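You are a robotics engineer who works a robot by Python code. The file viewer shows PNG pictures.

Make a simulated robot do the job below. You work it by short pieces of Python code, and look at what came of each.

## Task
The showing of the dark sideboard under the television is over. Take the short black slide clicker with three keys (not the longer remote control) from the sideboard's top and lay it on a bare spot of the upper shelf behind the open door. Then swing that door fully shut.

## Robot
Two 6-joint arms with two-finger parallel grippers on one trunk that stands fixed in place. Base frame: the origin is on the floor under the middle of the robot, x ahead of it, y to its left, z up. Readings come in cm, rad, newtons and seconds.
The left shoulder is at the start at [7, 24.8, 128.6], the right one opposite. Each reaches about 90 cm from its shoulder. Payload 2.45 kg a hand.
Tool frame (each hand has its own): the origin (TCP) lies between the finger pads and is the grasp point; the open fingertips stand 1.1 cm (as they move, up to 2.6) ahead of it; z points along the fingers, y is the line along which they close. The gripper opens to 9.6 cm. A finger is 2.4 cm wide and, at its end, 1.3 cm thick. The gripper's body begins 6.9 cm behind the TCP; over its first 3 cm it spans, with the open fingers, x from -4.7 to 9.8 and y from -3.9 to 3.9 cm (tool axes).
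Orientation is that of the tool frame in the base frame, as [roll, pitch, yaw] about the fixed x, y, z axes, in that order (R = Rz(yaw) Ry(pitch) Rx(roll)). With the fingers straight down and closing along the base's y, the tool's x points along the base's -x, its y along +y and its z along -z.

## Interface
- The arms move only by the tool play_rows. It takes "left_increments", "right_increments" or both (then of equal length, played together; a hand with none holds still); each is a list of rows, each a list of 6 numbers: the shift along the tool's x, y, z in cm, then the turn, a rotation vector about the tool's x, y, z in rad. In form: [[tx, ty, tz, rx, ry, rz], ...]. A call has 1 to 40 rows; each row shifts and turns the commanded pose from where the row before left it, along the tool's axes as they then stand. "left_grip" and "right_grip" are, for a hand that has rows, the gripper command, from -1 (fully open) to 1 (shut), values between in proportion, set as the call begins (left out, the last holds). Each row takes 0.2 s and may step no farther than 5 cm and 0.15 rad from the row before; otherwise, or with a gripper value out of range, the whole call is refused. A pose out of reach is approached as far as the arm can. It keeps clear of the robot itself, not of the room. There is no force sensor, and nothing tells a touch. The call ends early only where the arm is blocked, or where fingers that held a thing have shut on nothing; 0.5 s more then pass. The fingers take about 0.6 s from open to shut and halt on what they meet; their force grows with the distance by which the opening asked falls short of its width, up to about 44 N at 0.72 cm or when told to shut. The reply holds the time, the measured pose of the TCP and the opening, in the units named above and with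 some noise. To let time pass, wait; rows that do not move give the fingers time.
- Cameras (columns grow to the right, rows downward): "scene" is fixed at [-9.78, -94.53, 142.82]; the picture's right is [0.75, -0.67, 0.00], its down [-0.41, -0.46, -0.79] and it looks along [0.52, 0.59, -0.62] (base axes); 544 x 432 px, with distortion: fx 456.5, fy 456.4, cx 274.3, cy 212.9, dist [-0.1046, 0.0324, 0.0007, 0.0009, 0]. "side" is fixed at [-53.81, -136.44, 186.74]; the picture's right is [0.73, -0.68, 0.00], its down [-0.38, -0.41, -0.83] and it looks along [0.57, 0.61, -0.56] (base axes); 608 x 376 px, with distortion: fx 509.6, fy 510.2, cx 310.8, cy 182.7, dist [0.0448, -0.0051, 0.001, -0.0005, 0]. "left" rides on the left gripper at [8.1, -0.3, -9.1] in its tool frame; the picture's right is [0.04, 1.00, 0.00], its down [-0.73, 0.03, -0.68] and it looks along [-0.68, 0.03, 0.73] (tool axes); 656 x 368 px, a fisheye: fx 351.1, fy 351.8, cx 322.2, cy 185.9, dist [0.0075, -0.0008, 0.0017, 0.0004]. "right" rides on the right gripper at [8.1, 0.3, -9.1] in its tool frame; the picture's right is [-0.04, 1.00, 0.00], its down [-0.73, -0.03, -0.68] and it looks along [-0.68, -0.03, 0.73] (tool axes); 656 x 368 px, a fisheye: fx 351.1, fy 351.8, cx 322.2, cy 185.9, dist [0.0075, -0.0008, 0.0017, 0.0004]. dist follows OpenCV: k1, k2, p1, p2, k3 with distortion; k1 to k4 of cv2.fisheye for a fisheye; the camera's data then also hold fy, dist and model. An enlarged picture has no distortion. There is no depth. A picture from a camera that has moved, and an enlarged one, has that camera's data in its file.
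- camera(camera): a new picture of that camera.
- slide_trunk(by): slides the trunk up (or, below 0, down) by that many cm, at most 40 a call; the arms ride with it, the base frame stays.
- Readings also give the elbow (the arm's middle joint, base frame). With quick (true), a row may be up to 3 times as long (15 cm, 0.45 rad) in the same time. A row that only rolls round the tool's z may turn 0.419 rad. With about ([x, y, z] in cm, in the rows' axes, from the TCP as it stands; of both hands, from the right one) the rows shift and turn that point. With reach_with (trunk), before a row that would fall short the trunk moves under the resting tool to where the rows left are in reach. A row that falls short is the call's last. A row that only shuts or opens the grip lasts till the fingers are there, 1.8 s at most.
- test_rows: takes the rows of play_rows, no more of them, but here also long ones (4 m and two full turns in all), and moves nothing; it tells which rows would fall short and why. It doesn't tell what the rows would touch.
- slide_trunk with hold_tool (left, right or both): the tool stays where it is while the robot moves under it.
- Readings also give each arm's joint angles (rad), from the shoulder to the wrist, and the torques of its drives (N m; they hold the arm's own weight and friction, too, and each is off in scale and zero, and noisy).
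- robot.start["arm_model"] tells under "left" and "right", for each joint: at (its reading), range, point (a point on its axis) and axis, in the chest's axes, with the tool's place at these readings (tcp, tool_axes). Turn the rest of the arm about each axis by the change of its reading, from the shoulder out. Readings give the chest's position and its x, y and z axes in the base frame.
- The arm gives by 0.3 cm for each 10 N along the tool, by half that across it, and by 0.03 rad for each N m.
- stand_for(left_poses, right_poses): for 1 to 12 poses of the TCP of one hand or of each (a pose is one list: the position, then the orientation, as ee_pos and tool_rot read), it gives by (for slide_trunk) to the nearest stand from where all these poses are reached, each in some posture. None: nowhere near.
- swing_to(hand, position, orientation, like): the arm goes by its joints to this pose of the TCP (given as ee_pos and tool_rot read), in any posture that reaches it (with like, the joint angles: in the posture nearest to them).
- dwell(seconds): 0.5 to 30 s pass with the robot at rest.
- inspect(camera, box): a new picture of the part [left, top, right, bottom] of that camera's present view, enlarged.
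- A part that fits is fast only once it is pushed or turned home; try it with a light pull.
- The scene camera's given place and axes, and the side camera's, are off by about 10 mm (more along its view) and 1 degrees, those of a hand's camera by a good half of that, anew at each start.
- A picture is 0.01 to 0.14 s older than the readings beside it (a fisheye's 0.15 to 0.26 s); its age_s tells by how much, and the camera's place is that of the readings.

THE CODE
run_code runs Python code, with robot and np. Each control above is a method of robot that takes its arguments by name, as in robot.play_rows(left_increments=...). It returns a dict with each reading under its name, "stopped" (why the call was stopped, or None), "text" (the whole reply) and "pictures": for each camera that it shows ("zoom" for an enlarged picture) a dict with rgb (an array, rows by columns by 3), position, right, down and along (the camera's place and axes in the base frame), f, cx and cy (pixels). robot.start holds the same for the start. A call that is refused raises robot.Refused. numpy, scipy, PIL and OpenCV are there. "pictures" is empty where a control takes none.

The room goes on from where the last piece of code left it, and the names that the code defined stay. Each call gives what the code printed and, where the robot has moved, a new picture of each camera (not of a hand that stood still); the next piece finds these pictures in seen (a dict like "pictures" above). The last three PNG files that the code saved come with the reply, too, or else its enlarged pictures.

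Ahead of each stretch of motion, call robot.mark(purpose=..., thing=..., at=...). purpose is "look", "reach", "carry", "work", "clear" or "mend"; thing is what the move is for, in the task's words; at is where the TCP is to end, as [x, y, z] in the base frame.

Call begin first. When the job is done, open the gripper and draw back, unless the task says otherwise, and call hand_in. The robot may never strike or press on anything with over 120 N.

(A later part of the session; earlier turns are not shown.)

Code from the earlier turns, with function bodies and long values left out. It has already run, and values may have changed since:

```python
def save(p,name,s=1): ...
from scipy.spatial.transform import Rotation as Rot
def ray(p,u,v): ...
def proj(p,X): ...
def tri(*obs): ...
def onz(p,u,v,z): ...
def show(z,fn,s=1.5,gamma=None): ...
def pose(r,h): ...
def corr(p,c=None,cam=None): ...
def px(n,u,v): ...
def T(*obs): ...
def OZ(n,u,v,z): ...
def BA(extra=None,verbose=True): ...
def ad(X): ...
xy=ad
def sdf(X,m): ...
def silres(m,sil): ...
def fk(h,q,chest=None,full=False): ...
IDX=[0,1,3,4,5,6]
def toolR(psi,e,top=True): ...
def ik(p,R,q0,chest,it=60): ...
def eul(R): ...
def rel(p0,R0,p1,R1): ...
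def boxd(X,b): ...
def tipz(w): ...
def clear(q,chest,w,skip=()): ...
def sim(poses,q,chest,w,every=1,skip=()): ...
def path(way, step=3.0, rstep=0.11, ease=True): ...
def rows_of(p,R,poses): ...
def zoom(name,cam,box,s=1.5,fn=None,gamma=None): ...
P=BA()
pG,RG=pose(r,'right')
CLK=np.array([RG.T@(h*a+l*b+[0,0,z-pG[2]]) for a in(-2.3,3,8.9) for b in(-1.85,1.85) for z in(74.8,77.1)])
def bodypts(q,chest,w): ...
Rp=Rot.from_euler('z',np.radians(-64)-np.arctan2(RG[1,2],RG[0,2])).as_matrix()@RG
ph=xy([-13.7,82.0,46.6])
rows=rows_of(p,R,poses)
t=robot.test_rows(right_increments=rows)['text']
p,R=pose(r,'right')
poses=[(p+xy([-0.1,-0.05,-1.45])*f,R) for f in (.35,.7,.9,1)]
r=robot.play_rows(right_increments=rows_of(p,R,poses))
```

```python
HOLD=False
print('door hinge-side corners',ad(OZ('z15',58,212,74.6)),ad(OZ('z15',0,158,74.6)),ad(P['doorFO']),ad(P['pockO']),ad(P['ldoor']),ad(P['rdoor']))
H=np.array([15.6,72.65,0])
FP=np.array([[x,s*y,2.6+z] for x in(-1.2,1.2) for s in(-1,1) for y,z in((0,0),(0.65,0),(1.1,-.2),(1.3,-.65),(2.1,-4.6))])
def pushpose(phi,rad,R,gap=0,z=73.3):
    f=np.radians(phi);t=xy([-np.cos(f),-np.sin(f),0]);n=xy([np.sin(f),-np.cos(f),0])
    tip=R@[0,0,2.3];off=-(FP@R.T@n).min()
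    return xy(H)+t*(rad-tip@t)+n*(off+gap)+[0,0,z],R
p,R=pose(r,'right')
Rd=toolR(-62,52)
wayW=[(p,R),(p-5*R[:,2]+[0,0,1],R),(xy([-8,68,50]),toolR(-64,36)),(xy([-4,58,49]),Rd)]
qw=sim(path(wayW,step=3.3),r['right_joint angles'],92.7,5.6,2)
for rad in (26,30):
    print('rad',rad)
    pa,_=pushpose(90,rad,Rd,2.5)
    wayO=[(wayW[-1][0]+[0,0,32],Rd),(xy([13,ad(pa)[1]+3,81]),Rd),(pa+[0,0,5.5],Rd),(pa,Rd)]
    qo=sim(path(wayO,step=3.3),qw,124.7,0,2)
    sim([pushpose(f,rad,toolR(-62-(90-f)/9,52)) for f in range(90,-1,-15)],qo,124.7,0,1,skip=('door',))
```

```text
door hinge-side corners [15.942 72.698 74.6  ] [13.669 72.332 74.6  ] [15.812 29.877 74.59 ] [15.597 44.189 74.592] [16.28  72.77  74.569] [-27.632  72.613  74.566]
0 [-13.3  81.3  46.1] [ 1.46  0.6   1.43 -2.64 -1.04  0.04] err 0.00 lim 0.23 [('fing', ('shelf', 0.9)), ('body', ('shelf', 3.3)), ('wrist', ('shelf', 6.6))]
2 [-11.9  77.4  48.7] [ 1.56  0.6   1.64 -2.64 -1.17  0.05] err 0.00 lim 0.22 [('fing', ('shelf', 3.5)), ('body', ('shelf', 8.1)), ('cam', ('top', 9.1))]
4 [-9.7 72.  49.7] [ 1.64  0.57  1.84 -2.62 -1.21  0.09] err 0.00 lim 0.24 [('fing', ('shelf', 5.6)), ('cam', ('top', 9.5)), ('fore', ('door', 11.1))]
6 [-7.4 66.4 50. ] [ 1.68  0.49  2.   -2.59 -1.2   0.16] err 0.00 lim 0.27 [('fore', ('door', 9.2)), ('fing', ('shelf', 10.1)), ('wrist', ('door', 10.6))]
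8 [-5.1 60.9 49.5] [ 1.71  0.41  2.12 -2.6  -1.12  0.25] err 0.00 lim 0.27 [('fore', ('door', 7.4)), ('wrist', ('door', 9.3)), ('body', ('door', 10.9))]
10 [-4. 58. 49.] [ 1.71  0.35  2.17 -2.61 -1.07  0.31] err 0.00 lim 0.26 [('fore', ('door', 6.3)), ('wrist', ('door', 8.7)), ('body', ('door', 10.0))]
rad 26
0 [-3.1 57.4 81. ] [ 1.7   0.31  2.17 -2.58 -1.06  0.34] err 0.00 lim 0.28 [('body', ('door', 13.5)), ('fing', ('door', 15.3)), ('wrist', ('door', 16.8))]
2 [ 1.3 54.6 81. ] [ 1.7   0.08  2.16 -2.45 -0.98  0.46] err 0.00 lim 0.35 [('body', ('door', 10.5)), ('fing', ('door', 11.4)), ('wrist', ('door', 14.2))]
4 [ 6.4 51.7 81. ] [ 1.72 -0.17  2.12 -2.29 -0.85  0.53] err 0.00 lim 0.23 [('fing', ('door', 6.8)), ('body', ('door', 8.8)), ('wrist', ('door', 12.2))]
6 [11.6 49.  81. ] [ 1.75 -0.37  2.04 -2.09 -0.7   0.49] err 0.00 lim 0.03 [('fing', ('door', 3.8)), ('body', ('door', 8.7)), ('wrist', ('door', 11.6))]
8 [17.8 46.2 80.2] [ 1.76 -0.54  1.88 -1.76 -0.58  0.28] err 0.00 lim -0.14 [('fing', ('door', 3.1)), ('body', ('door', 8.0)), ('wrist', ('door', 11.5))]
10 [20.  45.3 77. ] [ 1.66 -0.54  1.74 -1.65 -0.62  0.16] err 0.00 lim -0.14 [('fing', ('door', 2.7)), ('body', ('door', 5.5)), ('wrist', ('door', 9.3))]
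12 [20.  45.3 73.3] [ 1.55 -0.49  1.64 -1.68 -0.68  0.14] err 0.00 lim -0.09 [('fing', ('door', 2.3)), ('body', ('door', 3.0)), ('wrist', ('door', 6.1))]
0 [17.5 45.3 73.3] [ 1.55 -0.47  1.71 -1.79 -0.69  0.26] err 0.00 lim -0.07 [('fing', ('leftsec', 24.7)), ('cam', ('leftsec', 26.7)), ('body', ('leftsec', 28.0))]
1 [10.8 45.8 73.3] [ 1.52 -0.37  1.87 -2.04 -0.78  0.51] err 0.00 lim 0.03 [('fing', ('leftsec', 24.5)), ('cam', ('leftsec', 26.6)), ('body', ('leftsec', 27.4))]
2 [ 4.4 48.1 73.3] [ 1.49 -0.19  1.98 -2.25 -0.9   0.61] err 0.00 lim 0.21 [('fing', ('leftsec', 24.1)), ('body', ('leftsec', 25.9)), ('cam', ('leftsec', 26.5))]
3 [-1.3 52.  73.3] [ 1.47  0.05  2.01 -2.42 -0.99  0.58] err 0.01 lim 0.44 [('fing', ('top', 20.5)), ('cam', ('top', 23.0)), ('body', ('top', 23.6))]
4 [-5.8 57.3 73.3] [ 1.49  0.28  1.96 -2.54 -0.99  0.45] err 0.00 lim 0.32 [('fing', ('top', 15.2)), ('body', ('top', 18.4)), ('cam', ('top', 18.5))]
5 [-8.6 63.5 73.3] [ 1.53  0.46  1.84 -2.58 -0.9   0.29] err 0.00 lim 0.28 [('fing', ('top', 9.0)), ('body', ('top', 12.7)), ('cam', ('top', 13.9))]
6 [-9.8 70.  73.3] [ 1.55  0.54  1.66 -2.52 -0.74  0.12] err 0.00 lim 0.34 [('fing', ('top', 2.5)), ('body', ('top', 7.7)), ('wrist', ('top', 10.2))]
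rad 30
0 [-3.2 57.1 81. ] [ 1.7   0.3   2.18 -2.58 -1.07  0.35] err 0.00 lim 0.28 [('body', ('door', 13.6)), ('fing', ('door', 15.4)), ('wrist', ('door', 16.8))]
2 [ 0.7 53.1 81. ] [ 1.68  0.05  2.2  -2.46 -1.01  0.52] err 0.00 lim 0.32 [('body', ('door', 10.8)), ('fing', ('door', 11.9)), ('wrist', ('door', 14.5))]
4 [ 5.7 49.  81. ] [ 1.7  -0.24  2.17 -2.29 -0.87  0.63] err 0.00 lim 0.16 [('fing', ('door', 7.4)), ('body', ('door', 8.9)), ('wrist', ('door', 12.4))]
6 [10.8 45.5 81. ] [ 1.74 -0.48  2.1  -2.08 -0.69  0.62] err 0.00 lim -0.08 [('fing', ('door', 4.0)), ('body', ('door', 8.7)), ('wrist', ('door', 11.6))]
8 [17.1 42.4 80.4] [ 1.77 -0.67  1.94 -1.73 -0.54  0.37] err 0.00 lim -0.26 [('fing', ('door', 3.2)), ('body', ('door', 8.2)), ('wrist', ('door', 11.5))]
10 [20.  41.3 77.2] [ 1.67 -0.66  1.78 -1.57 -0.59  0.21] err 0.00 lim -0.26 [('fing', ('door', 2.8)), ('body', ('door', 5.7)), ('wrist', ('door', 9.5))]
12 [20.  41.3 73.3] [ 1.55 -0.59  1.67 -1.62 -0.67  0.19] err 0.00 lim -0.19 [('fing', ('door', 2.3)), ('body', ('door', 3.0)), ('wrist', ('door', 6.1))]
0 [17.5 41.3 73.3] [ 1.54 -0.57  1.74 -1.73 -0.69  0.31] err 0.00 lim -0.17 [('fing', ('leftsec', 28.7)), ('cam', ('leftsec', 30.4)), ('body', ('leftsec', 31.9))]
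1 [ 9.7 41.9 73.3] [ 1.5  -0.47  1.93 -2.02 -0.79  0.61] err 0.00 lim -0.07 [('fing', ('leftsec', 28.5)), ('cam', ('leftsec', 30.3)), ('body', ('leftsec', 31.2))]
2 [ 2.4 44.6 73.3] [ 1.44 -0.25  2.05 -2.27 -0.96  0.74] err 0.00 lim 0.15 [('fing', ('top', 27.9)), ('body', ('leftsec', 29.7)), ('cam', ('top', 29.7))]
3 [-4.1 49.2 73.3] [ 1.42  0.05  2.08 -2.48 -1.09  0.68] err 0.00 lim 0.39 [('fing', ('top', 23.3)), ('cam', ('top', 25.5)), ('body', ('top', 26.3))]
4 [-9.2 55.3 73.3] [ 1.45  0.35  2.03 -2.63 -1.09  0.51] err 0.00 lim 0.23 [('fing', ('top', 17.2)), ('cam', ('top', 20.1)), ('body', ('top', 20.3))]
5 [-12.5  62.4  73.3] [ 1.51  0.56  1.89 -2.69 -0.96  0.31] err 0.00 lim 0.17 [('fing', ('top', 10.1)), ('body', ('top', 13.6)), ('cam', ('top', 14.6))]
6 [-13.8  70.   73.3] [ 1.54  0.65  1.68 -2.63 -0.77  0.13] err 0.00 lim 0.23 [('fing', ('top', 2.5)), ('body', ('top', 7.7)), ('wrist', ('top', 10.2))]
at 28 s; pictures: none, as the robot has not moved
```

```python
for ch in (128.7,132.7):
  for rad in (24,27,30):
    for psi,e in ((-55,45),(-45,45),(-45,55),(-45,65),(-35,50),(-35,60),(-25,55)):
        Rr=toolR(psi,e);pa,_=pushpose(90,rad,Rr,2.0)
        qa,er=ik(pa+[0,0,5.5],Rr,[1.7,-.4,0,1.8,-1.8,-.6,.3],ch);qb,er=ik(pa,Rr,qa,ch)
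        print(ch,rad,psi,e,qa[IDX].round(2),qb[IDX].round(2))
```

```text
128.7 24 -55 45 [ 1.54 -0.49  1.69 -1.83 -0.83  0.19] [ 1.38 -0.42  1.51 -1.85 -0.89  0.12]
128.7 24 -45 45 [ 1.54 -0.47  1.76 -2.06 -0.89  0.26] [ 1.38 -0.4   1.58 -2.07 -0.94  0.18]
128.7 24 -45 55 [ 1.61 -0.42  1.8  -2.18 -0.69  0.29] [ 1.45 -0.36  1.63 -2.16 -0.73  0.21]
128.7 24 -45 65 [ 1.66 -0.34  1.8  -2.3  -0.49  0.31] [ 1.51 -0.29  1.64 -2.26 -0.53  0.22]
128.7 24 -35 50 [ 1.57 -0.42  1.83 -2.33 -0.86  0.3 ] [ 1.41 -0.35  1.66 -2.32 -0.89  0.21]
128.7 24 -35 60 [ 1.63 -0.35  1.84 -2.44 -0.65  0.31] [ 1.48 -0.31  1.68 -2.41 -0.68  0.22]
128.7 24 -25 55 [ 1.59 -0.35  1.88 -2.57 -0.83  0.28] [ 1.44 -0.3   1.71 -2.55 -0.84  0.2 ]
128.7 27 -55 45 [ 1.54 -0.56  1.71 -1.77 -0.82  0.23] [ 1.37 -0.48  1.53 -1.81 -0.9   0.16]
128.7 27 -45 45 [ 1.53 -0.55  1.78 -2.01 -0.89  0.3 ] [ 1.37 -0.47  1.6  -2.03 -0.95  0.21]
128.7 27 -45 55 [ 1.6  -0.5   1.82 -2.14 -0.69  0.35] [ 1.44 -0.43  1.66 -2.13 -0.75  0.25]
128.7 27 -45 65 [ 1.66 -0.42  1.84 -2.29 -0.5   0.4 ] [ 1.5  -0.36  1.68 -2.25 -0.55  0.29]
128.7 27 -35 50 [ 1.56 -0.5   1.86 -2.28 -0.87  0.35] [ 1.4  -0.42  1.68 -2.27 -0.91  0.25]
128.7 27 -35 60 [ 1.63 -0.44  1.87 -2.41 -0.66  0.38] [ 1.47 -0.38  1.71 -2.37 -0.7   0.27]
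128.7 27 -25 55 [ 1.59 -0.43  1.91 -2.53 -0.84  0.33] [ 1.43 -0.37  1.74 -2.51 -0.87  0.23]
128.7 30 -55 45 [ 1.54 -0.64  1.72 -1.71 -0.82  0.25] [ 1.36 -0.55  1.55 -1.76 -0.91  0.19]
128.7 30 -45 45 [ 1.53 -0.63  1.79 -1.94 -0.88  0.33] [ 1.35 -0.53  1.62 -1.97 -0.97  0.24]
128.7 30 -45 55 [ 1.6  -0.59  1.85 -2.09 -0.68  0.4 ] [ 1.43 -0.5   1.68 -2.08 -0.76  0.29]
128.7 30 -45 65 [ 1.66 -0.51  1.87 -2.28 -0.5   0.48] [ 1.5  -0.44  1.71 -2.22 -0.57  0.35]
128.7 30 -35 50 [ 1.56 -0.59  1.87 -2.22 -0.86  0.39] [ 1.39 -0.5   1.7  -2.22 -0.93  0.28]
128.7 30 -35 60 [ 1.63 -0.53  1.9  -2.37 -0.67  0.44] [ 1.46 -0.45  1.74 -2.33 -0.72  0.32]
128.7 30 -25 55 [ 1.58 -0.53  1.93 -2.47 -0.85  0.39] [ 1.42 -0.44  1.76 -2.46 -0.89  0.27]
132.7 24 -55 45 [ 1.42 -0.43  1.56 -1.84 -0.87  0.14] [ 1.26 -0.37  1.35 -1.86 -0.91  0.06]
132.7 24 -45 45 [ 1.42 -0.42  1.63 -2.07 -0.93  0.2 ] [ 1.26 -0.36  1.43 -2.08 -0.95  0.11]
132.7 24 -45 55 [ 1.49 -0.37  1.68 -2.16 -0.72  0.23] [ 1.34 -0.32  1.49 -2.15 -0.75  0.14]
132.7 24 -45 65 [ 1.55 -0.31  1.69 -2.27 -0.52  0.25] [ 1.39 -0.26  1.51 -2.22 -0.54  0.14]
132.7 24 -35 50 [ 1.45 -0.37  1.71 -2.32 -0.89  0.23] [ 1.3  -0.32  1.52 -2.32 -0.89  0.14]
132.7 24 -35 60 [ 1.52 -0.32  1.72 -2.41 -0.67  0.24] [ 1.37 -0.27  1.54 -2.38 -0.68  0.15]
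132.7 24 -25 55 [ 1.48 -0.31  1.76 -2.56 -0.84  0.22] [ 1.33 -0.26  1.57 -2.54 -0.83  0.13]
132.7 27 -55 45 [ 1.42 -0.5   1.58 -1.8  -0.88  0.18] [ 1.25 -0.43  1.38 -1.83 -0.94  0.09]
132.7 27 -45 45 [ 1.41 -0.49  1.65 -2.02 -0.94  0.24] [ 1.25 -0.42  1.45 -2.04 -0.98  0.14]
132.7 27 -45 55 [ 1.49 -0.45  1.71 -2.13 -0.74  0.28] [ 1.33 -0.38  1.52 -2.12 -0.77  0.18]
132.7 27 -45 65 [ 1.54 -0.38  1.73 -2.26 -0.54  0.32] [ 1.39 -0.33  1.55 -2.21 -0.57  0.2 ]
132.7 27 -35 50 [ 1.44 -0.44  1.73 -2.27 -0.9   0.27] [ 1.29 -0.38  1.54 -2.28 -0.92  0.17]
132.7 27 -35 60 [ 1.51 -0.39  1.76 -2.38 -0.69  0.3 ] [ 1.36 -0.34  1.58 -2.35 -0.71  0.19]
132.7 27 -25 55 [ 1.48 -0.38  1.79 -2.51 -0.87  0.26] [ 1.32 -0.33  1.6  -2.5  -0.87  0.17]
132.7 30 -55 45 [ 1.41 -0.57  1.6  -1.75 -0.89  0.21] [ 1.23 -0.49  1.39 -1.79 -0.96  0.12]
132.7 30 -45 45 [ 1.4  -0.56  1.67 -1.97 -0.95  0.27] [ 1.23 -0.47  1.47 -2.   -1.    0.17]
132.7 30 -45 55 [ 1.48 -0.52  1.73 -2.08 -0.74  0.32] [ 1.32 -0.44  1.54 -2.08 -0.79  0.21]
132.7 30 -45 65 [ 1.54 -0.46  1.76 -2.24 -0.55  0.38] [ 1.38 -0.39  1.58 -2.19 -0.59  0.26]
132.7 30 -35 50 [ 1.43 -0.52  1.75 -2.22 -0.91  0.31] [ 1.27 -0.44  1.56 -2.23 -0.95  0.2 ]
132.7 30 -35 60 [ 1.51 -0.47  1.78 -2.34 -0.71  0.35] [ 1.35 -0.4   1.6  -2.32 -0.74  0.23]
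132.7 30 -25 55 [ 1.46 -0.46  1.81 -2.46 -0.88  0.3 ] [ 1.31 -0.39  1.63 -2.45 -0.9   0.19]
at 28 s; pictures: none, as the robot has not moved
```

```python
pw=xy([-7,62,48]);Rw=toolR(-62,38)
robot.mark(purpose='clear',thing='slide clicker',at=[float(v) for v in pw])
r=robot.play_rows(right_increments=[[0]*6],right_grip=-0.2);print(ad(r['right_ee_pos']),r['right_gripper_width'],r['stopped'])
zoom('y17','right',[190,0,450,260],1.6,gamma=0.7)
p,R=pose(r,'right')
poses=path([(p,R),(p-4.5*R[:,2]+[0,0,0.4],R),(xy([-9.5,70,48]),toolR(-64,30)),(pw,Rw)],step=3.3)
sim(poses,r['right_joint angles'],92.7,5.8,2)
rows=rows_of(p,R,poses)
t=robot.test_rows(right_increments=rows)['text'];print(len(rows),t)
if 'would fall short' not in t and r['right_gripper_width']>5:
    r=robot.play_rows(right_increments=rows);print(r['text'])
    zoom('y18','right',[60,0,600,200],1.6,gamma=0.7)
```

```text
[-13.668  81.932  45.38 ] 5.79 None
0 [-13.4  81.1  46.1] [ 1.46  0.6   1.44 -2.64 -1.05  0.04] err 0.00 lim 0.22 [('fing', ('shelf', 1.0)), ('body', ('shelf', 3.5)), ('wrist', ('shelf', 6.8))]
2 [-11.8  76.7  47.9] [ 1.53  0.59  1.64 -2.64 -1.17  0.07] err 0.00 lim 0.22 [('fing', ('shelf', 2.7)), ('body', ('shelf', 8.2)), ('fore', ('top', 9.8))]
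4 [-9.8 70.9 48. ] [ 1.55  0.51  1.81 -2.6  -1.27  0.16] err 0.00 lim 0.26 [('fing', ('shelf', 5.1)), ('fore', ('door', 10.3)), ('cam', ('top', 12.0))]
6 [-7.9 65.1 48. ] [ 1.57  0.43  1.97 -2.59 -1.29  0.25] err 0.00 lim 0.27 [('fore', ('door', 8.3)), ('fing', ('shelf', 10.2)), ('wrist', ('door', 11.2))]
8 [-7. 62. 48.] [ 1.58  0.38  2.05 -2.58 -1.3   0.31] err 0.00 lim 0.28 [('fore', ('door', 7.1)), ('wrist', ('door', 10.6)), ('upper', ('door', 11.6))]
9 every row is in reach
t: 30.7
left_ee_pos: [67.9, 24.71, 64.59]
left_tool_rot: [3.139, -0.001, 3.141]
left_gripper_width: 9.59
left_joint angles: [1.974, -0.002, 0.0, 1.157, -0.002, -0.812, 0.003]
left_joint torques: [15.3, 0.63, 0.22, -4.53, 0.04, -0.08, -0.38]
left_elbow: [42.79, 24.76, 104.68]
right_ee_pos: [39.17, -48.95, 47.97]
right_tool_rot: [-3.134, -0.909, -1.095]
right_gripper_width: 5.77
right_joint angles: [1.576, 0.386, 0.0, 2.054, -2.588, -1.306, 0.321]
right_joint torques: [16.8, 1.87, 1.56, -1.4, 0.02, -0.87, -0.24]
right_elbow: [41.72, -38.85, 90.26]
right joints allow a turn about the tool's z of: [2.618, -3.316]
trunk travel left (down, up): [-41.0, 43.0]
chest position: [0.46, -0.12, 92.83]
chest axes: [[1.0, 0.0, -0.0044], [0.0, 1.0, 0.0008], [0.0044, -0.0008, 1.0]]
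at 31 s; pictures: scene, right, side, y17.png, y18.png
```

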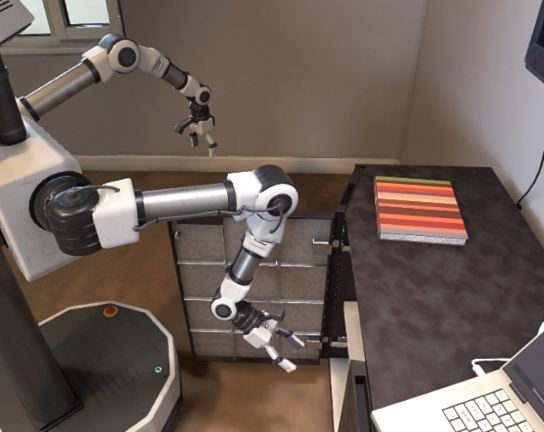

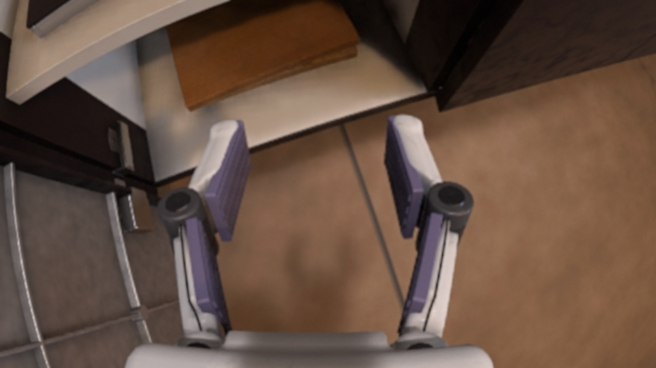

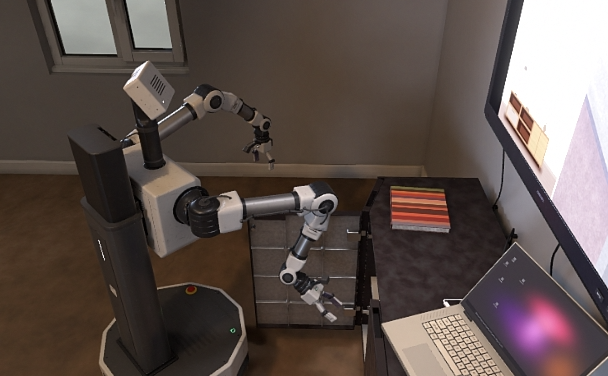

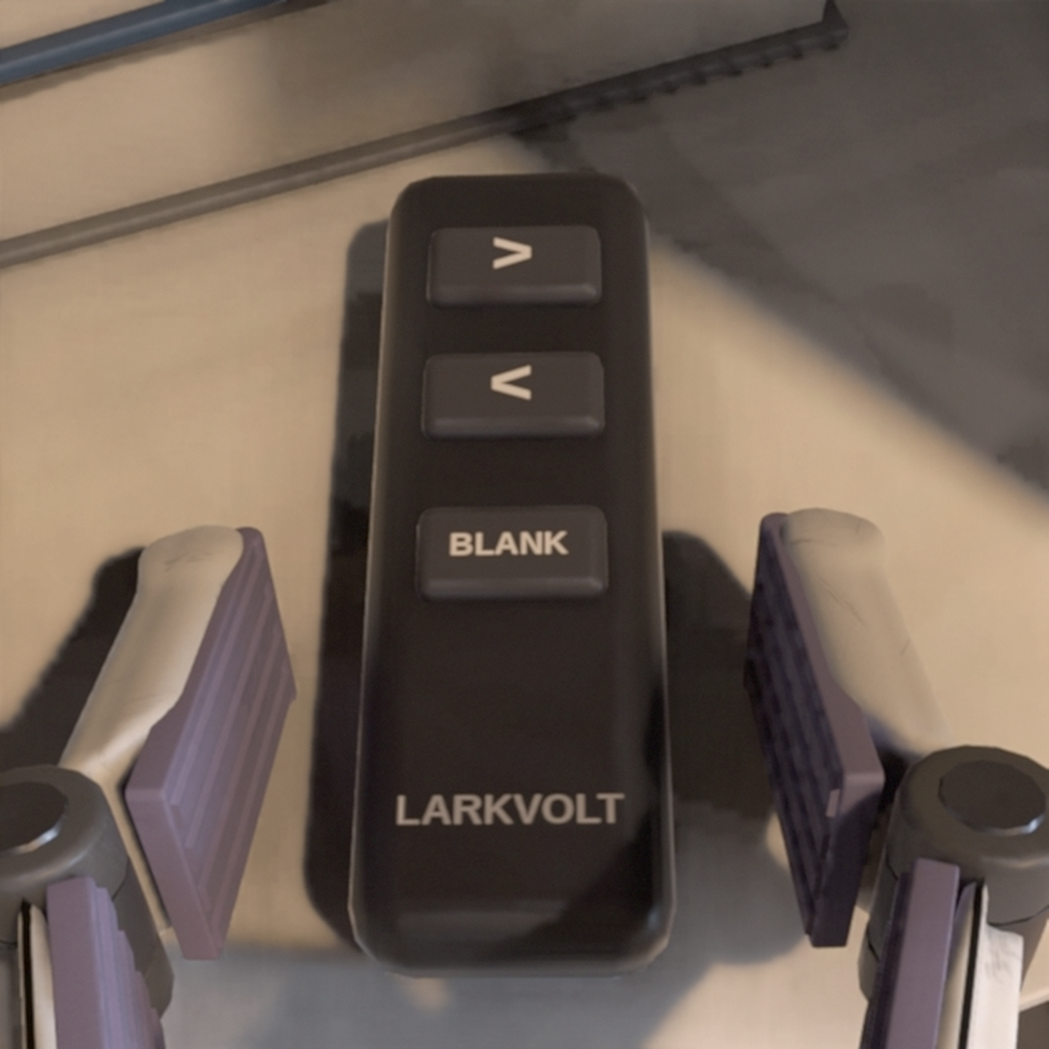

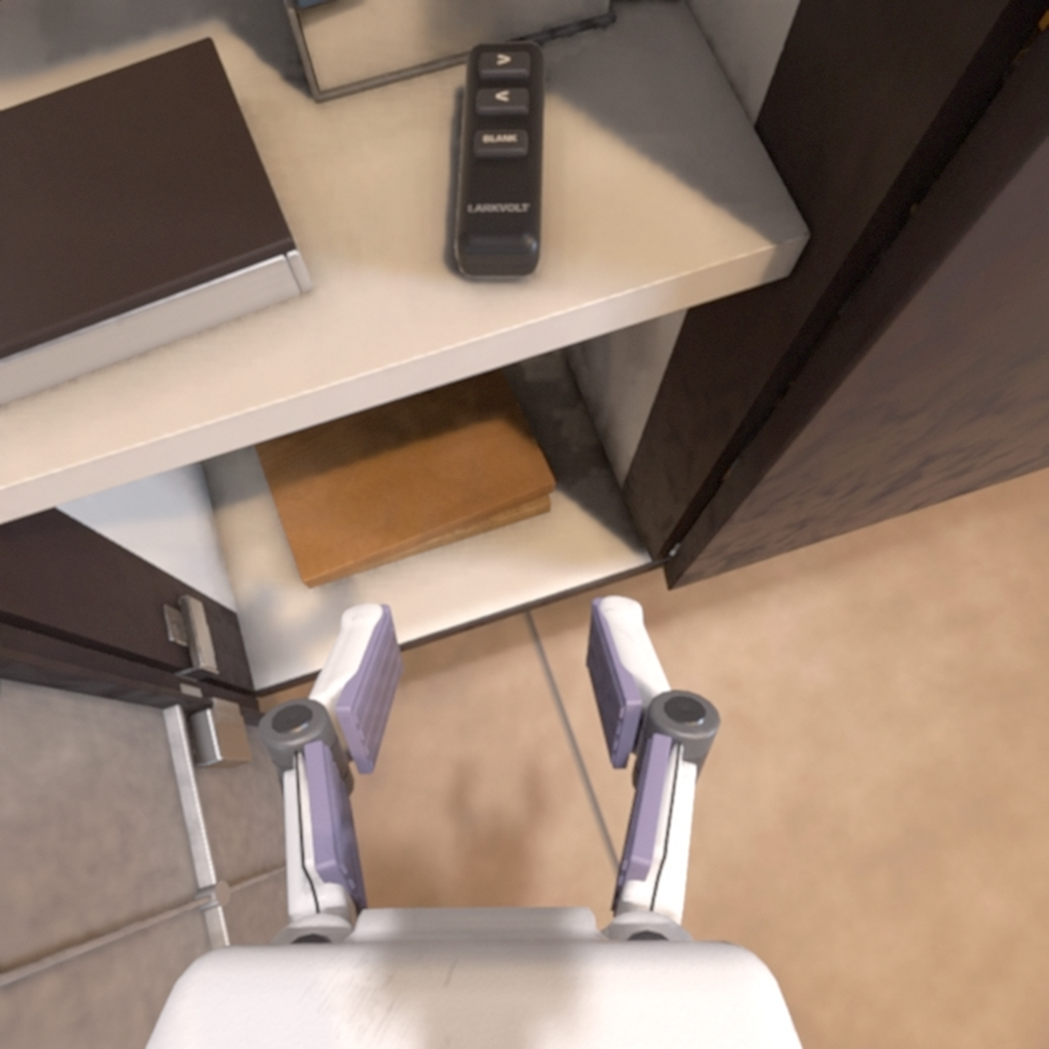

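```python
Rd=toolR(-45,65);pa,_=pushpose(90,24,Rd,1.8,z=73.6)
robot.mark(purpose='reach',thing='open door',at=[float(v) for v in pa])
r=robot.slide_trunk(by=36);print(ad(r['right_ee_pos']),r['chest position'],r['stopped'])
p,R=pose(r,'right');ch=r['chest position'][2]
poses=path([(p,R),(xy([12,51,81.5]),toolR(-48,60)),(pa+xy([-0.4,0,5]),Rd),(pa,Rd)],step=3.3)
q=sim(poses,r['right_joint angles'],ch,0,1)
def sweep(f,gap=0):
    k=(90-f)/90
    return pushpose(f,24+6*k,toolR(-45-27*min(1,k*1.4),65-12*k),gap,z=73.6-0.6*k)
sw=[sweep(f) for f in range(90,-1,-10)]
sim(sw,q,ch,0,1,skip=('door',))
rows=rows_of(p,R,poses)
t=robot.test_rows(right_increments=rows+rows_of(pa,Rd,sw))['text'];print(len(rows),t)
if 'would fall short' not in t and not r['stopped']:
    r=robot.play_rows(right_increments=rows,right_grip=1);print(r['text'],pa)
```

```text
[-7.022 62.346 83.9  ] [0.64, -0.05, 128.47] None
0 [-6.1 61.7 83.9] [ 1.59  0.36  2.06 -2.58 -1.28  0.31] err 0.00 lim 0.28 [('fing', ('top', 13.8)), ('body', ('door', 16.4)), ('wrist', ('door', 19.1))]
1 [-4.1 60.4 83.8] [ 1.6   0.3   2.08 -2.56 -1.24  0.33] err 0.00 lim 0.30 [('fing', ('top', 14.8)), ('body', ('door', 15.2)), ('wrist', ('door', 18.2))]
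2 [-1.4 58.6 83.6] [ 1.62  0.21  2.09 -2.54 -1.17  0.35] err 0.00 lim 0.32 [('body', ('door', 13.6)), ('fing', ('door', 14.9)), ('wrist', ('door', 17.0))]
3 [ 1.4 56.9 83.3] [ 1.64  0.12  2.1  -2.52 -1.09  0.37] err 0.00 lim 0.35 [('body', ('door', 12.3)), ('fing', ('door', 12.3)), ('wrist', ('door', 16.0))]
4 [ 4.1 55.3 83. ] [ 1.65  0.03  2.09 -2.5  -1.    0.39] err 0.00 lim 0.36 [('fing', ('door', 9.7)), ('body', ('door', 11.2)), ('wrist', ('door', 15.0))]
5 [ 6.8 53.8 82.5] [ 1.67 -0.05  2.07 -2.49 -0.91  0.41] err 0.00 lim 0.35 [('fing', ('door', 7.3)), ('body', ('door', 10.6)), ('wrist', ('door', 14.2))]
6 [ 9.6 52.3 82. ] [ 1.68 -0.12  2.04 -2.48 -0.81  0.42] err 0.00 lim 0.28 [('fing', ('door', 5.3)), ('body', ('door', 10.4)), ('wrist', ('door', 13.6))]
7 [12.3 50.8 81.4] [ 1.69 -0.19  2.   -2.47 -0.71  0.43] err 0.00 lim 0.21 [('fing', ('door', 4.0)), ('body', ('door', 10.3)), ('wrist', ('door', 13.1))]
8 [15.7 49.2 80.6] [ 1.69 -0.28  1.93 -2.41 -0.61  0.41] err 0.00 lim 0.12 [('fing', ('door', 3.1)), ('body', ('door', 9.7)), ('wrist', ('door', 12.5))]
9 [18.5 47.9 79.4] [ 1.68 -0.33  1.85 -2.33 -0.53  0.36] err 0.00 lim 0.07 [('fing', ('door', 2.5)), ('body', ('door', 8.7)), ('wrist', ('door', 11.7))]
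10 [19.3 47.7 77.4] [ 1.62 -0.32  1.78 -2.31 -0.51  0.31] err 0.00 lim 0.08 [('fing', ('door', 2.2)), ('body', ('door', 6.9)), ('wrist', ('door', 10.0))]
11 [19.5 47.7 75. ] [ 1.56 -0.31  1.71 -2.28 -0.52  0.26] err 0.00 lim 0.10 [('fing', ('door', 2.2)), ('body', ('door', 4.4)), ('wrist', ('door', 7.7))]
12 [19.5 47.7 73.6] [ 1.52 -0.3   1.66 -2.27 -0.53  0.24] err 0.00 lim 0.11 [('fing', ('door', 1.5)), ('body', ('door', 3.1)), ('wrist', ('door', 6.4))]
0 [17.7 47.7 73.6] [ 1.52 -0.27  1.71 -2.35 -0.57  0.3 ] err 0.00 lim 0.13 [('cam', ('leftsec', 21.6)), ('fing', ('leftsec', 22.8)), ('body', ('leftsec', 25.2))]
1 [13.2 47.  73.5] [ 1.49 -0.24  1.81 -2.42 -0.67  0.44] err 0.00 lim 0.17 [('cam', ('leftsec', 22.6)), ('fing', ('leftsec', 23.4)), ('body', ('leftsec', 25.7))]
2 [ 8.6 47.3 73.5] [ 1.46 -0.17  1.88 -2.48 -0.77  0.53] err 0.00 lim 0.24 [('cam', ('leftsec', 23.6)), ('fing', ('leftsec', 23.7)), ('body', ('leftsec', 25.5))]
3 [ 4.2 48.3 73.4] [ 1.43 -0.07  1.93 -2.53 -0.85  0.58] err 0.00 lim 0.33 [('fing', ('leftsec', 24.1)), ('cam', ('top', 24.3)), ('body', ('leftsec', 25.3))]
4 [-0.  50.1 73.3] [ 1.41  0.05  1.95 -2.57 -0.91  0.59] err 0.00 lim 0.29 [('fing', ('top', 22.5)), ('cam', ('top', 23.0)), ('body', ('top', 24.8))]
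5 [-4.  52.9 73.3] [ 1.41  0.19  1.93 -2.61 -0.93  0.56] err 0.00 lim 0.25 [('fing', ('top', 19.7)), ('cam', ('top', 20.9)), ('body', ('top', 22.0))]
6 [-7.5 56.5 73.2] [ 1.41  0.32  1.88 -2.63 -0.9   0.5 ] err 0.00 lim 0.24 [('fing', ('top', 16.1)), ('cam', ('top', 18.2)), ('body', ('top', 18.5))]
7 [-10.3  60.5  73.1] [ 1.42  0.44  1.8  -2.64 -0.85  0.41] err 0.00 lim 0.22 [('fing', ('top', 12.0)), ('body', ('top', 14.8)), ('cam', ('top', 15.2))]
8 [-12.5  65.1  73.1] [ 1.42  0.53  1.69 -2.66 -0.79  0.31] err 0.01 lim 0.20 [('fing', ('top', 7.5)), ('body', ('top', 10.9)), ('cam', ('top', 12.3))]
9 [-13.8  70.   73. ] [ 1.42  0.58  1.55 -2.63 -0.69  0.21] err 0.01 lim 0.23 [('fing', ('top', 2.5)), ('body', ('top', 7.4)), ('wrist', ('top', 10.0))]
13 every row is in reach
t: 39.5
left_ee_pos: [68.01, 24.96, 100.6]
left_tool_rot: [3.141, -0.001, 3.141]
left_gripper_width: 9.59
left_joint angles: [1.979, 0.0, 0.0, 1.164, -0.002, -0.812, 0.002]
left_joint torques: [15.36, 0.09, 0.2, -4.54, -0.01, -0.09, -0.36]
left_elbow: [42.43, 24.92, 140.8]
right_ee_pos: [47.55, -19.87, 73.58]
right_tool_rot: [3.133, -0.441, -0.785]
right_gripper_width: 0.0
right_joint angles: [1.518, -0.305, 0.0, 1.672, -2.267, -0.543, 0.246]
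right_joint torques: [18.66, 1.57, 1.36, -3.09, -0.22, -0.61, -0.15]
right_elbow: [42.55, -13.59, 123.72]
right joints allow a turn about the tool's z of: [2.793, -3.142]
trunk travel left (down, up): [-77.0, 7.0]
chest position: [0.54, 0.17, 128.5]
chest axes: [[1.0, 0.0, -0.0046], [0.0, 1.0, -0.0005], [0.0046, 0.0005, 1.0]] [ 47.502 -19.925  73.6  ]
at 40 s; pictures: scene, right, left, side
```

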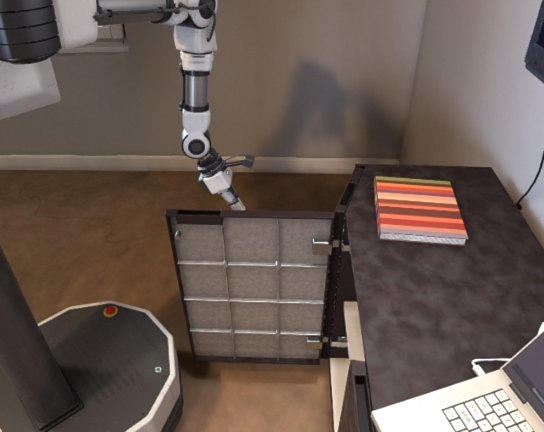

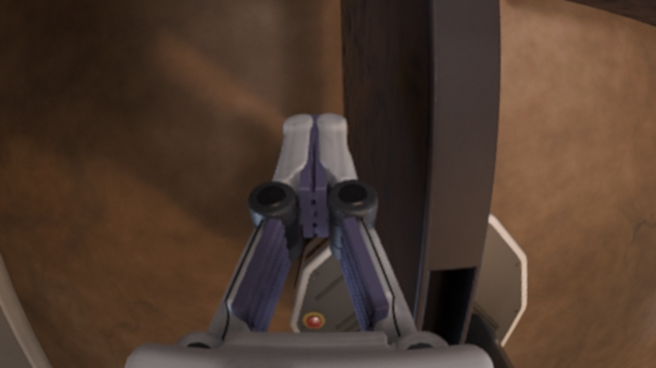

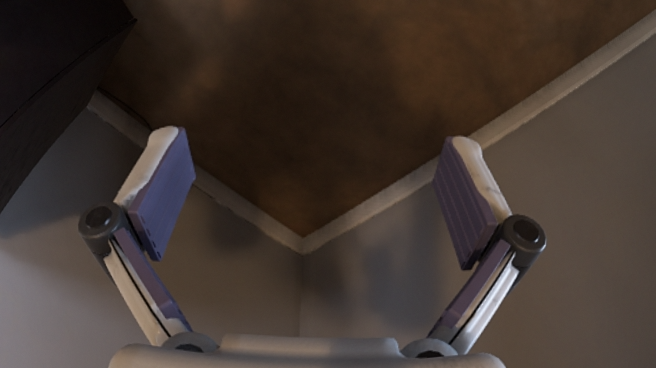

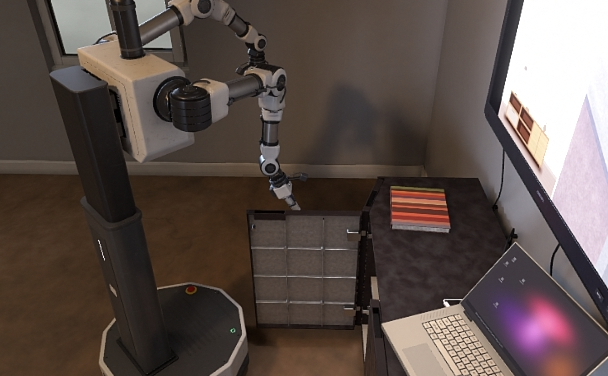

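```python
sc=corr(seen['scene'],cam='scene');rc=corr(seen['right'],cam='right')
X,e=tri((sc,110,311),(rc,314,320));print('button',X,e)
Hx=xy(H)
for z in (X[2]-2,X[2]-6):
  for a,b in ((150,312),(171,336),(179,375),(180,398),(160,430)):
    Y=onz(sc,a,b,z);print(Y,np.linalg.norm((Y-Hx)[:2]))
for a,b in ((183,404),(172,430)):
    Y=onz(sc,a,b,10);print(Y,np.linalg.norm((Y-Hx)[:2]))
print('door outer edge',[ad(onz(rc,a,b,74.6)) for a,b in((432,5),(432,150),(428,268))])
```

```text
button [17.353 15.38  25.084] [0.23, 0.23]
[28.001  7.768 23.084] 59.142442263312134
[27.776 -5.781 23.084] 48.921440277761654
[ 21.485 -19.782  23.084] 45.7913110808113
[ 17.359 -26.393  23.084] 47.15314420496615
[  7.719 -30.824  23.084] 55.50500249117268
[29.283 11.246 19.084] 61.30294903809719
[29.05  -2.753 19.084] 50.251185140358935
[ 22.551 -17.218  19.084] 46.07354308222781
[ 18.288 -24.049  19.084] 47.02672520546707
[  8.328 -28.627  19.084] 55.328609845348765
[ 19.911 -21.124  10.   ] 46.63455642875681
[ 12.451 -26.078  10.   ] 51.947490996829536
door outer edge [array([15.526, 53.772, 74.6  ]), array([15.522, 49.045, 74.6  ]), array([15.328, 44.588, 74.6  ])]
at 40 s; pictures: none, as the robot has not moved
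```

```python
p,R=pose(r,'right')
st=[1,2,3]+[4]*16+[3.5,3,2.5,2,1.5,1,0.5]
fs=90-np.cumsum(st)
poses=[sweep(90,1.2),sweep(90,0.4)]+[sweep(f) for f in fs]
rows=rows_of(p,R,poses)
t=robot.test_rows(right_increments=rows)['text'];print(len(rows),fs[-1],t)
if 'would fall short' not in t:
    robot.mark(purpose='work',thing='open door',at=[float(v) for v in sweep(0)[0]])
    r=robot.play_rows(right_increments=rows);print(r['text'],ad(r['right_ee_pos']),ad(poses[-1][0]))
    zoom('d1','scene',[300,190,420,400],2,gamma=0.7)
    zoom('d2','right',[60,0,600,300],1.6,gamma=0.6)
```

```text
28 6.0 every row is in reach
t: 46.2
left_ee_pos: [68.11, 24.75, 100.62]
left_tool_rot: [3.139, -0.001, 3.141]
left_gripper_width: 9.59
left_joint angles: [1.979, 0.0, 0.0, 1.162, -0.002, -0.812, 0.002]
left_joint torques: [15.36, 0.34, 0.28, -4.76, 0.01, -0.1, -0.35]
left_elbow: [42.88, 24.78, 140.52]
right_ee_pos: [38.13, -56.62, 72.67]
right_tool_rot: [-3.133, -0.618, -1.257]
right_gripper_width: 0.0
right_joint angles: [1.419, 0.559, 0.0, 1.648, -2.683, -0.752, 0.297]
right_joint torques: [15.84, 2.59, 1.94, -2.84, -0.06, -0.73, -0.3]
right_elbow: [38.19, -45.04, 120.95]
right joints allow a turn about the tool's z of: [2.618, -3.142]
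trunk travel left (down, up): [-77.0, 7.0]
chest position: [0.61, -0.1, 128.4]
chest axes: [[1.0, 0.0, -0.0044], [0.0, 1.0, 0.0011], [0.0044, -0.0011, 1.0]] [-13.074  66.998  72.67 ] [-13.08  67.    73.04]
at 46 s; pictures: scene, right, side, d1.png, d2.png
```

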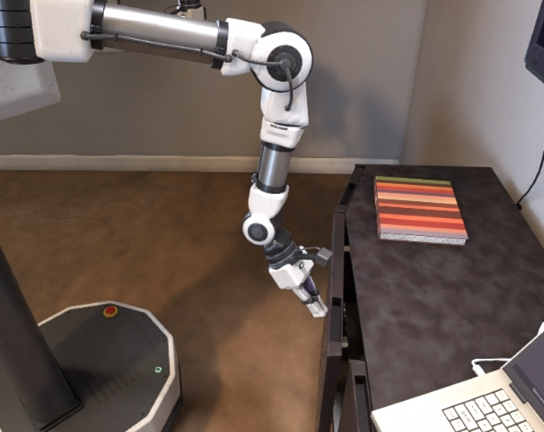

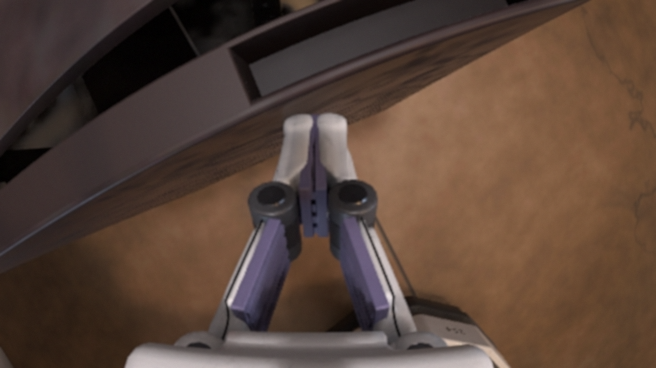

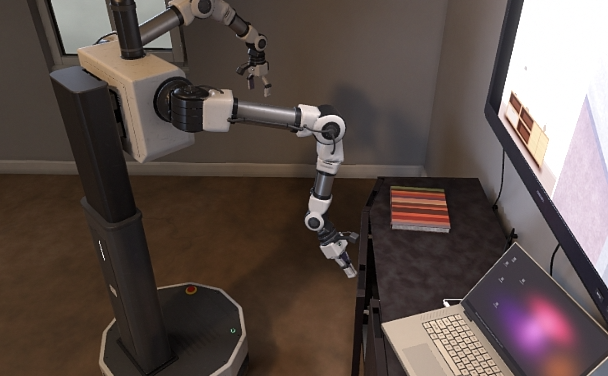

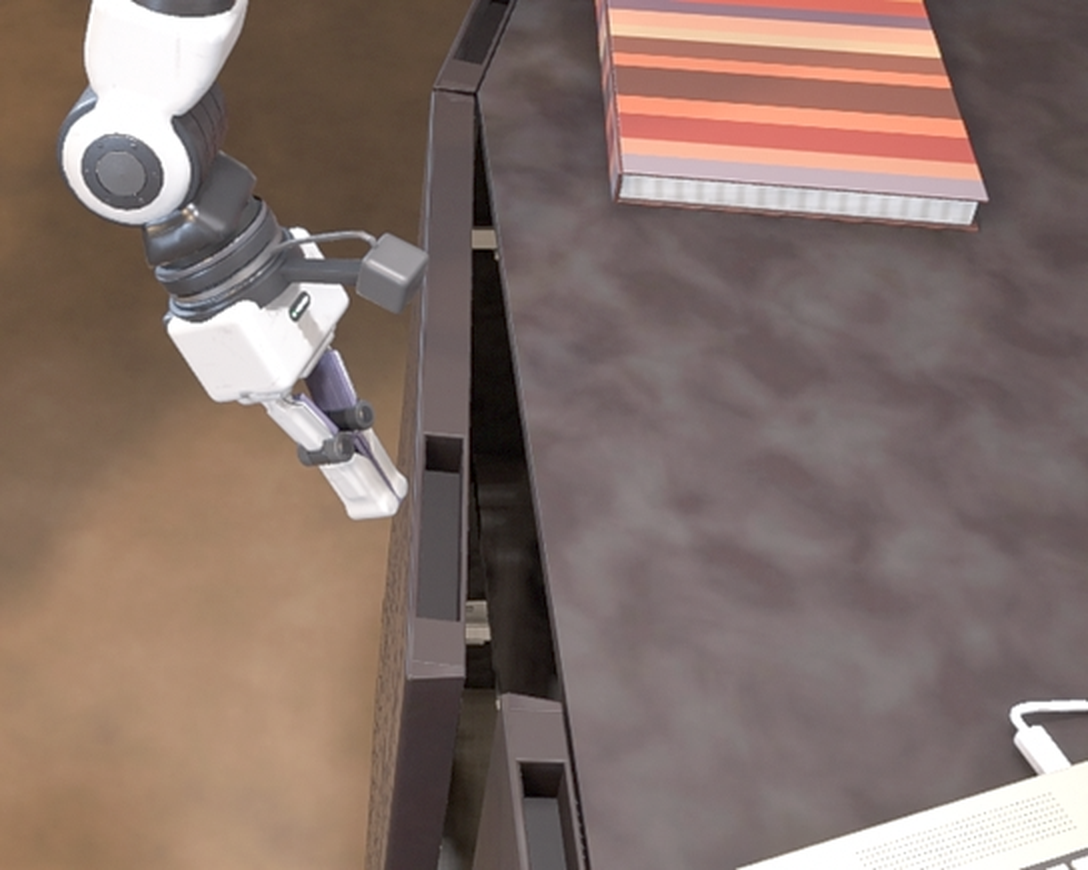

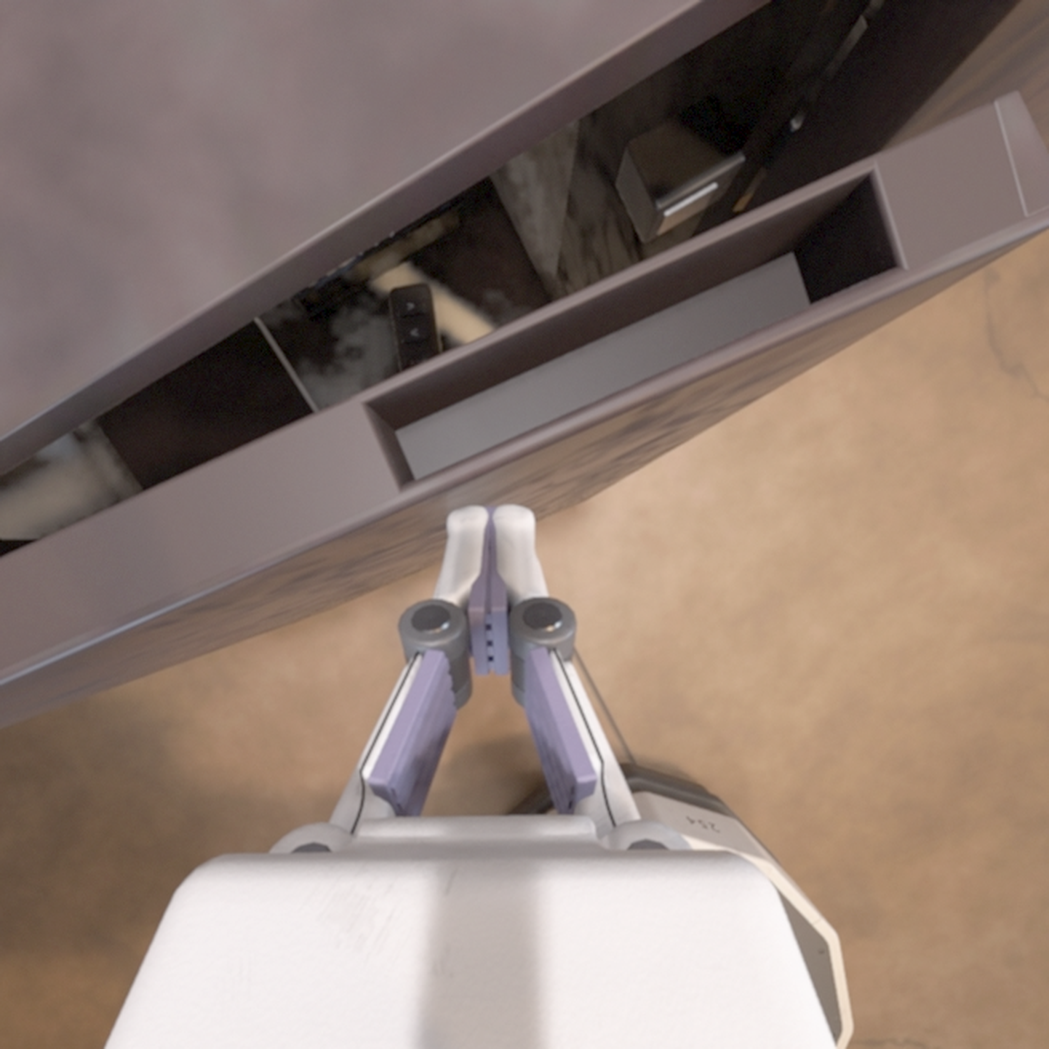

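```python
A=ad(OZ('d1',407,678,74.6));B=ad(OZ('d1',503,693,74.6));Cc=ad(OZ('d1',432,91,74.6));print(A,B,Cc)
p,R=pose(r,'right')
F=ad(p+FP@R.T);c=F[F[:,1].argmax()];rad=np.linalg.norm(c[:2]-H[:2]);rem=(B[1]-A[1])*rad/np.linalg.norm(A[:2]-H[:2]);print(c,rad,rem)
go=rem+0.2
poses=[(p+xy([-0.15,go,0])*f,R) for f in (.1,.26,.43,.6,.74,.86,.94,1)]
r=robot.play_rows(right_increments=rows_of(p,R,poses));print(r['stopped'],ad(r['right_ee_pos']),ad(poses[-1][0]),r['right_tool_rot'],r['right_joint torques'])
zoom('d3','scene',[300,190,420,400],2,gamma=0.7)
zoom('d4','right',[60,0,600,300],1.6,gamma=0.6)
zoom('d5','scene',[330,335,390,385],2,gamma=0.6);
```

```text
[-26.877  68.597  74.6  ] [-27.496  72.709  74.6  ] [15.864 72.586 74.6  ]
[-13.15   69.613  71.417] 28.9097342650904 2.7859040860857927
None [-13.258  69.982  72.67 ] [-13.224  69.984  72.67 ] [-3.133, -0.618, -1.257] [17.8, 3.47, 1.61, -3.74, -0.13, -0.88, -0.16]
at 48 s; pictures: scene, right, side, d3.png, d4.png, d5.png
```

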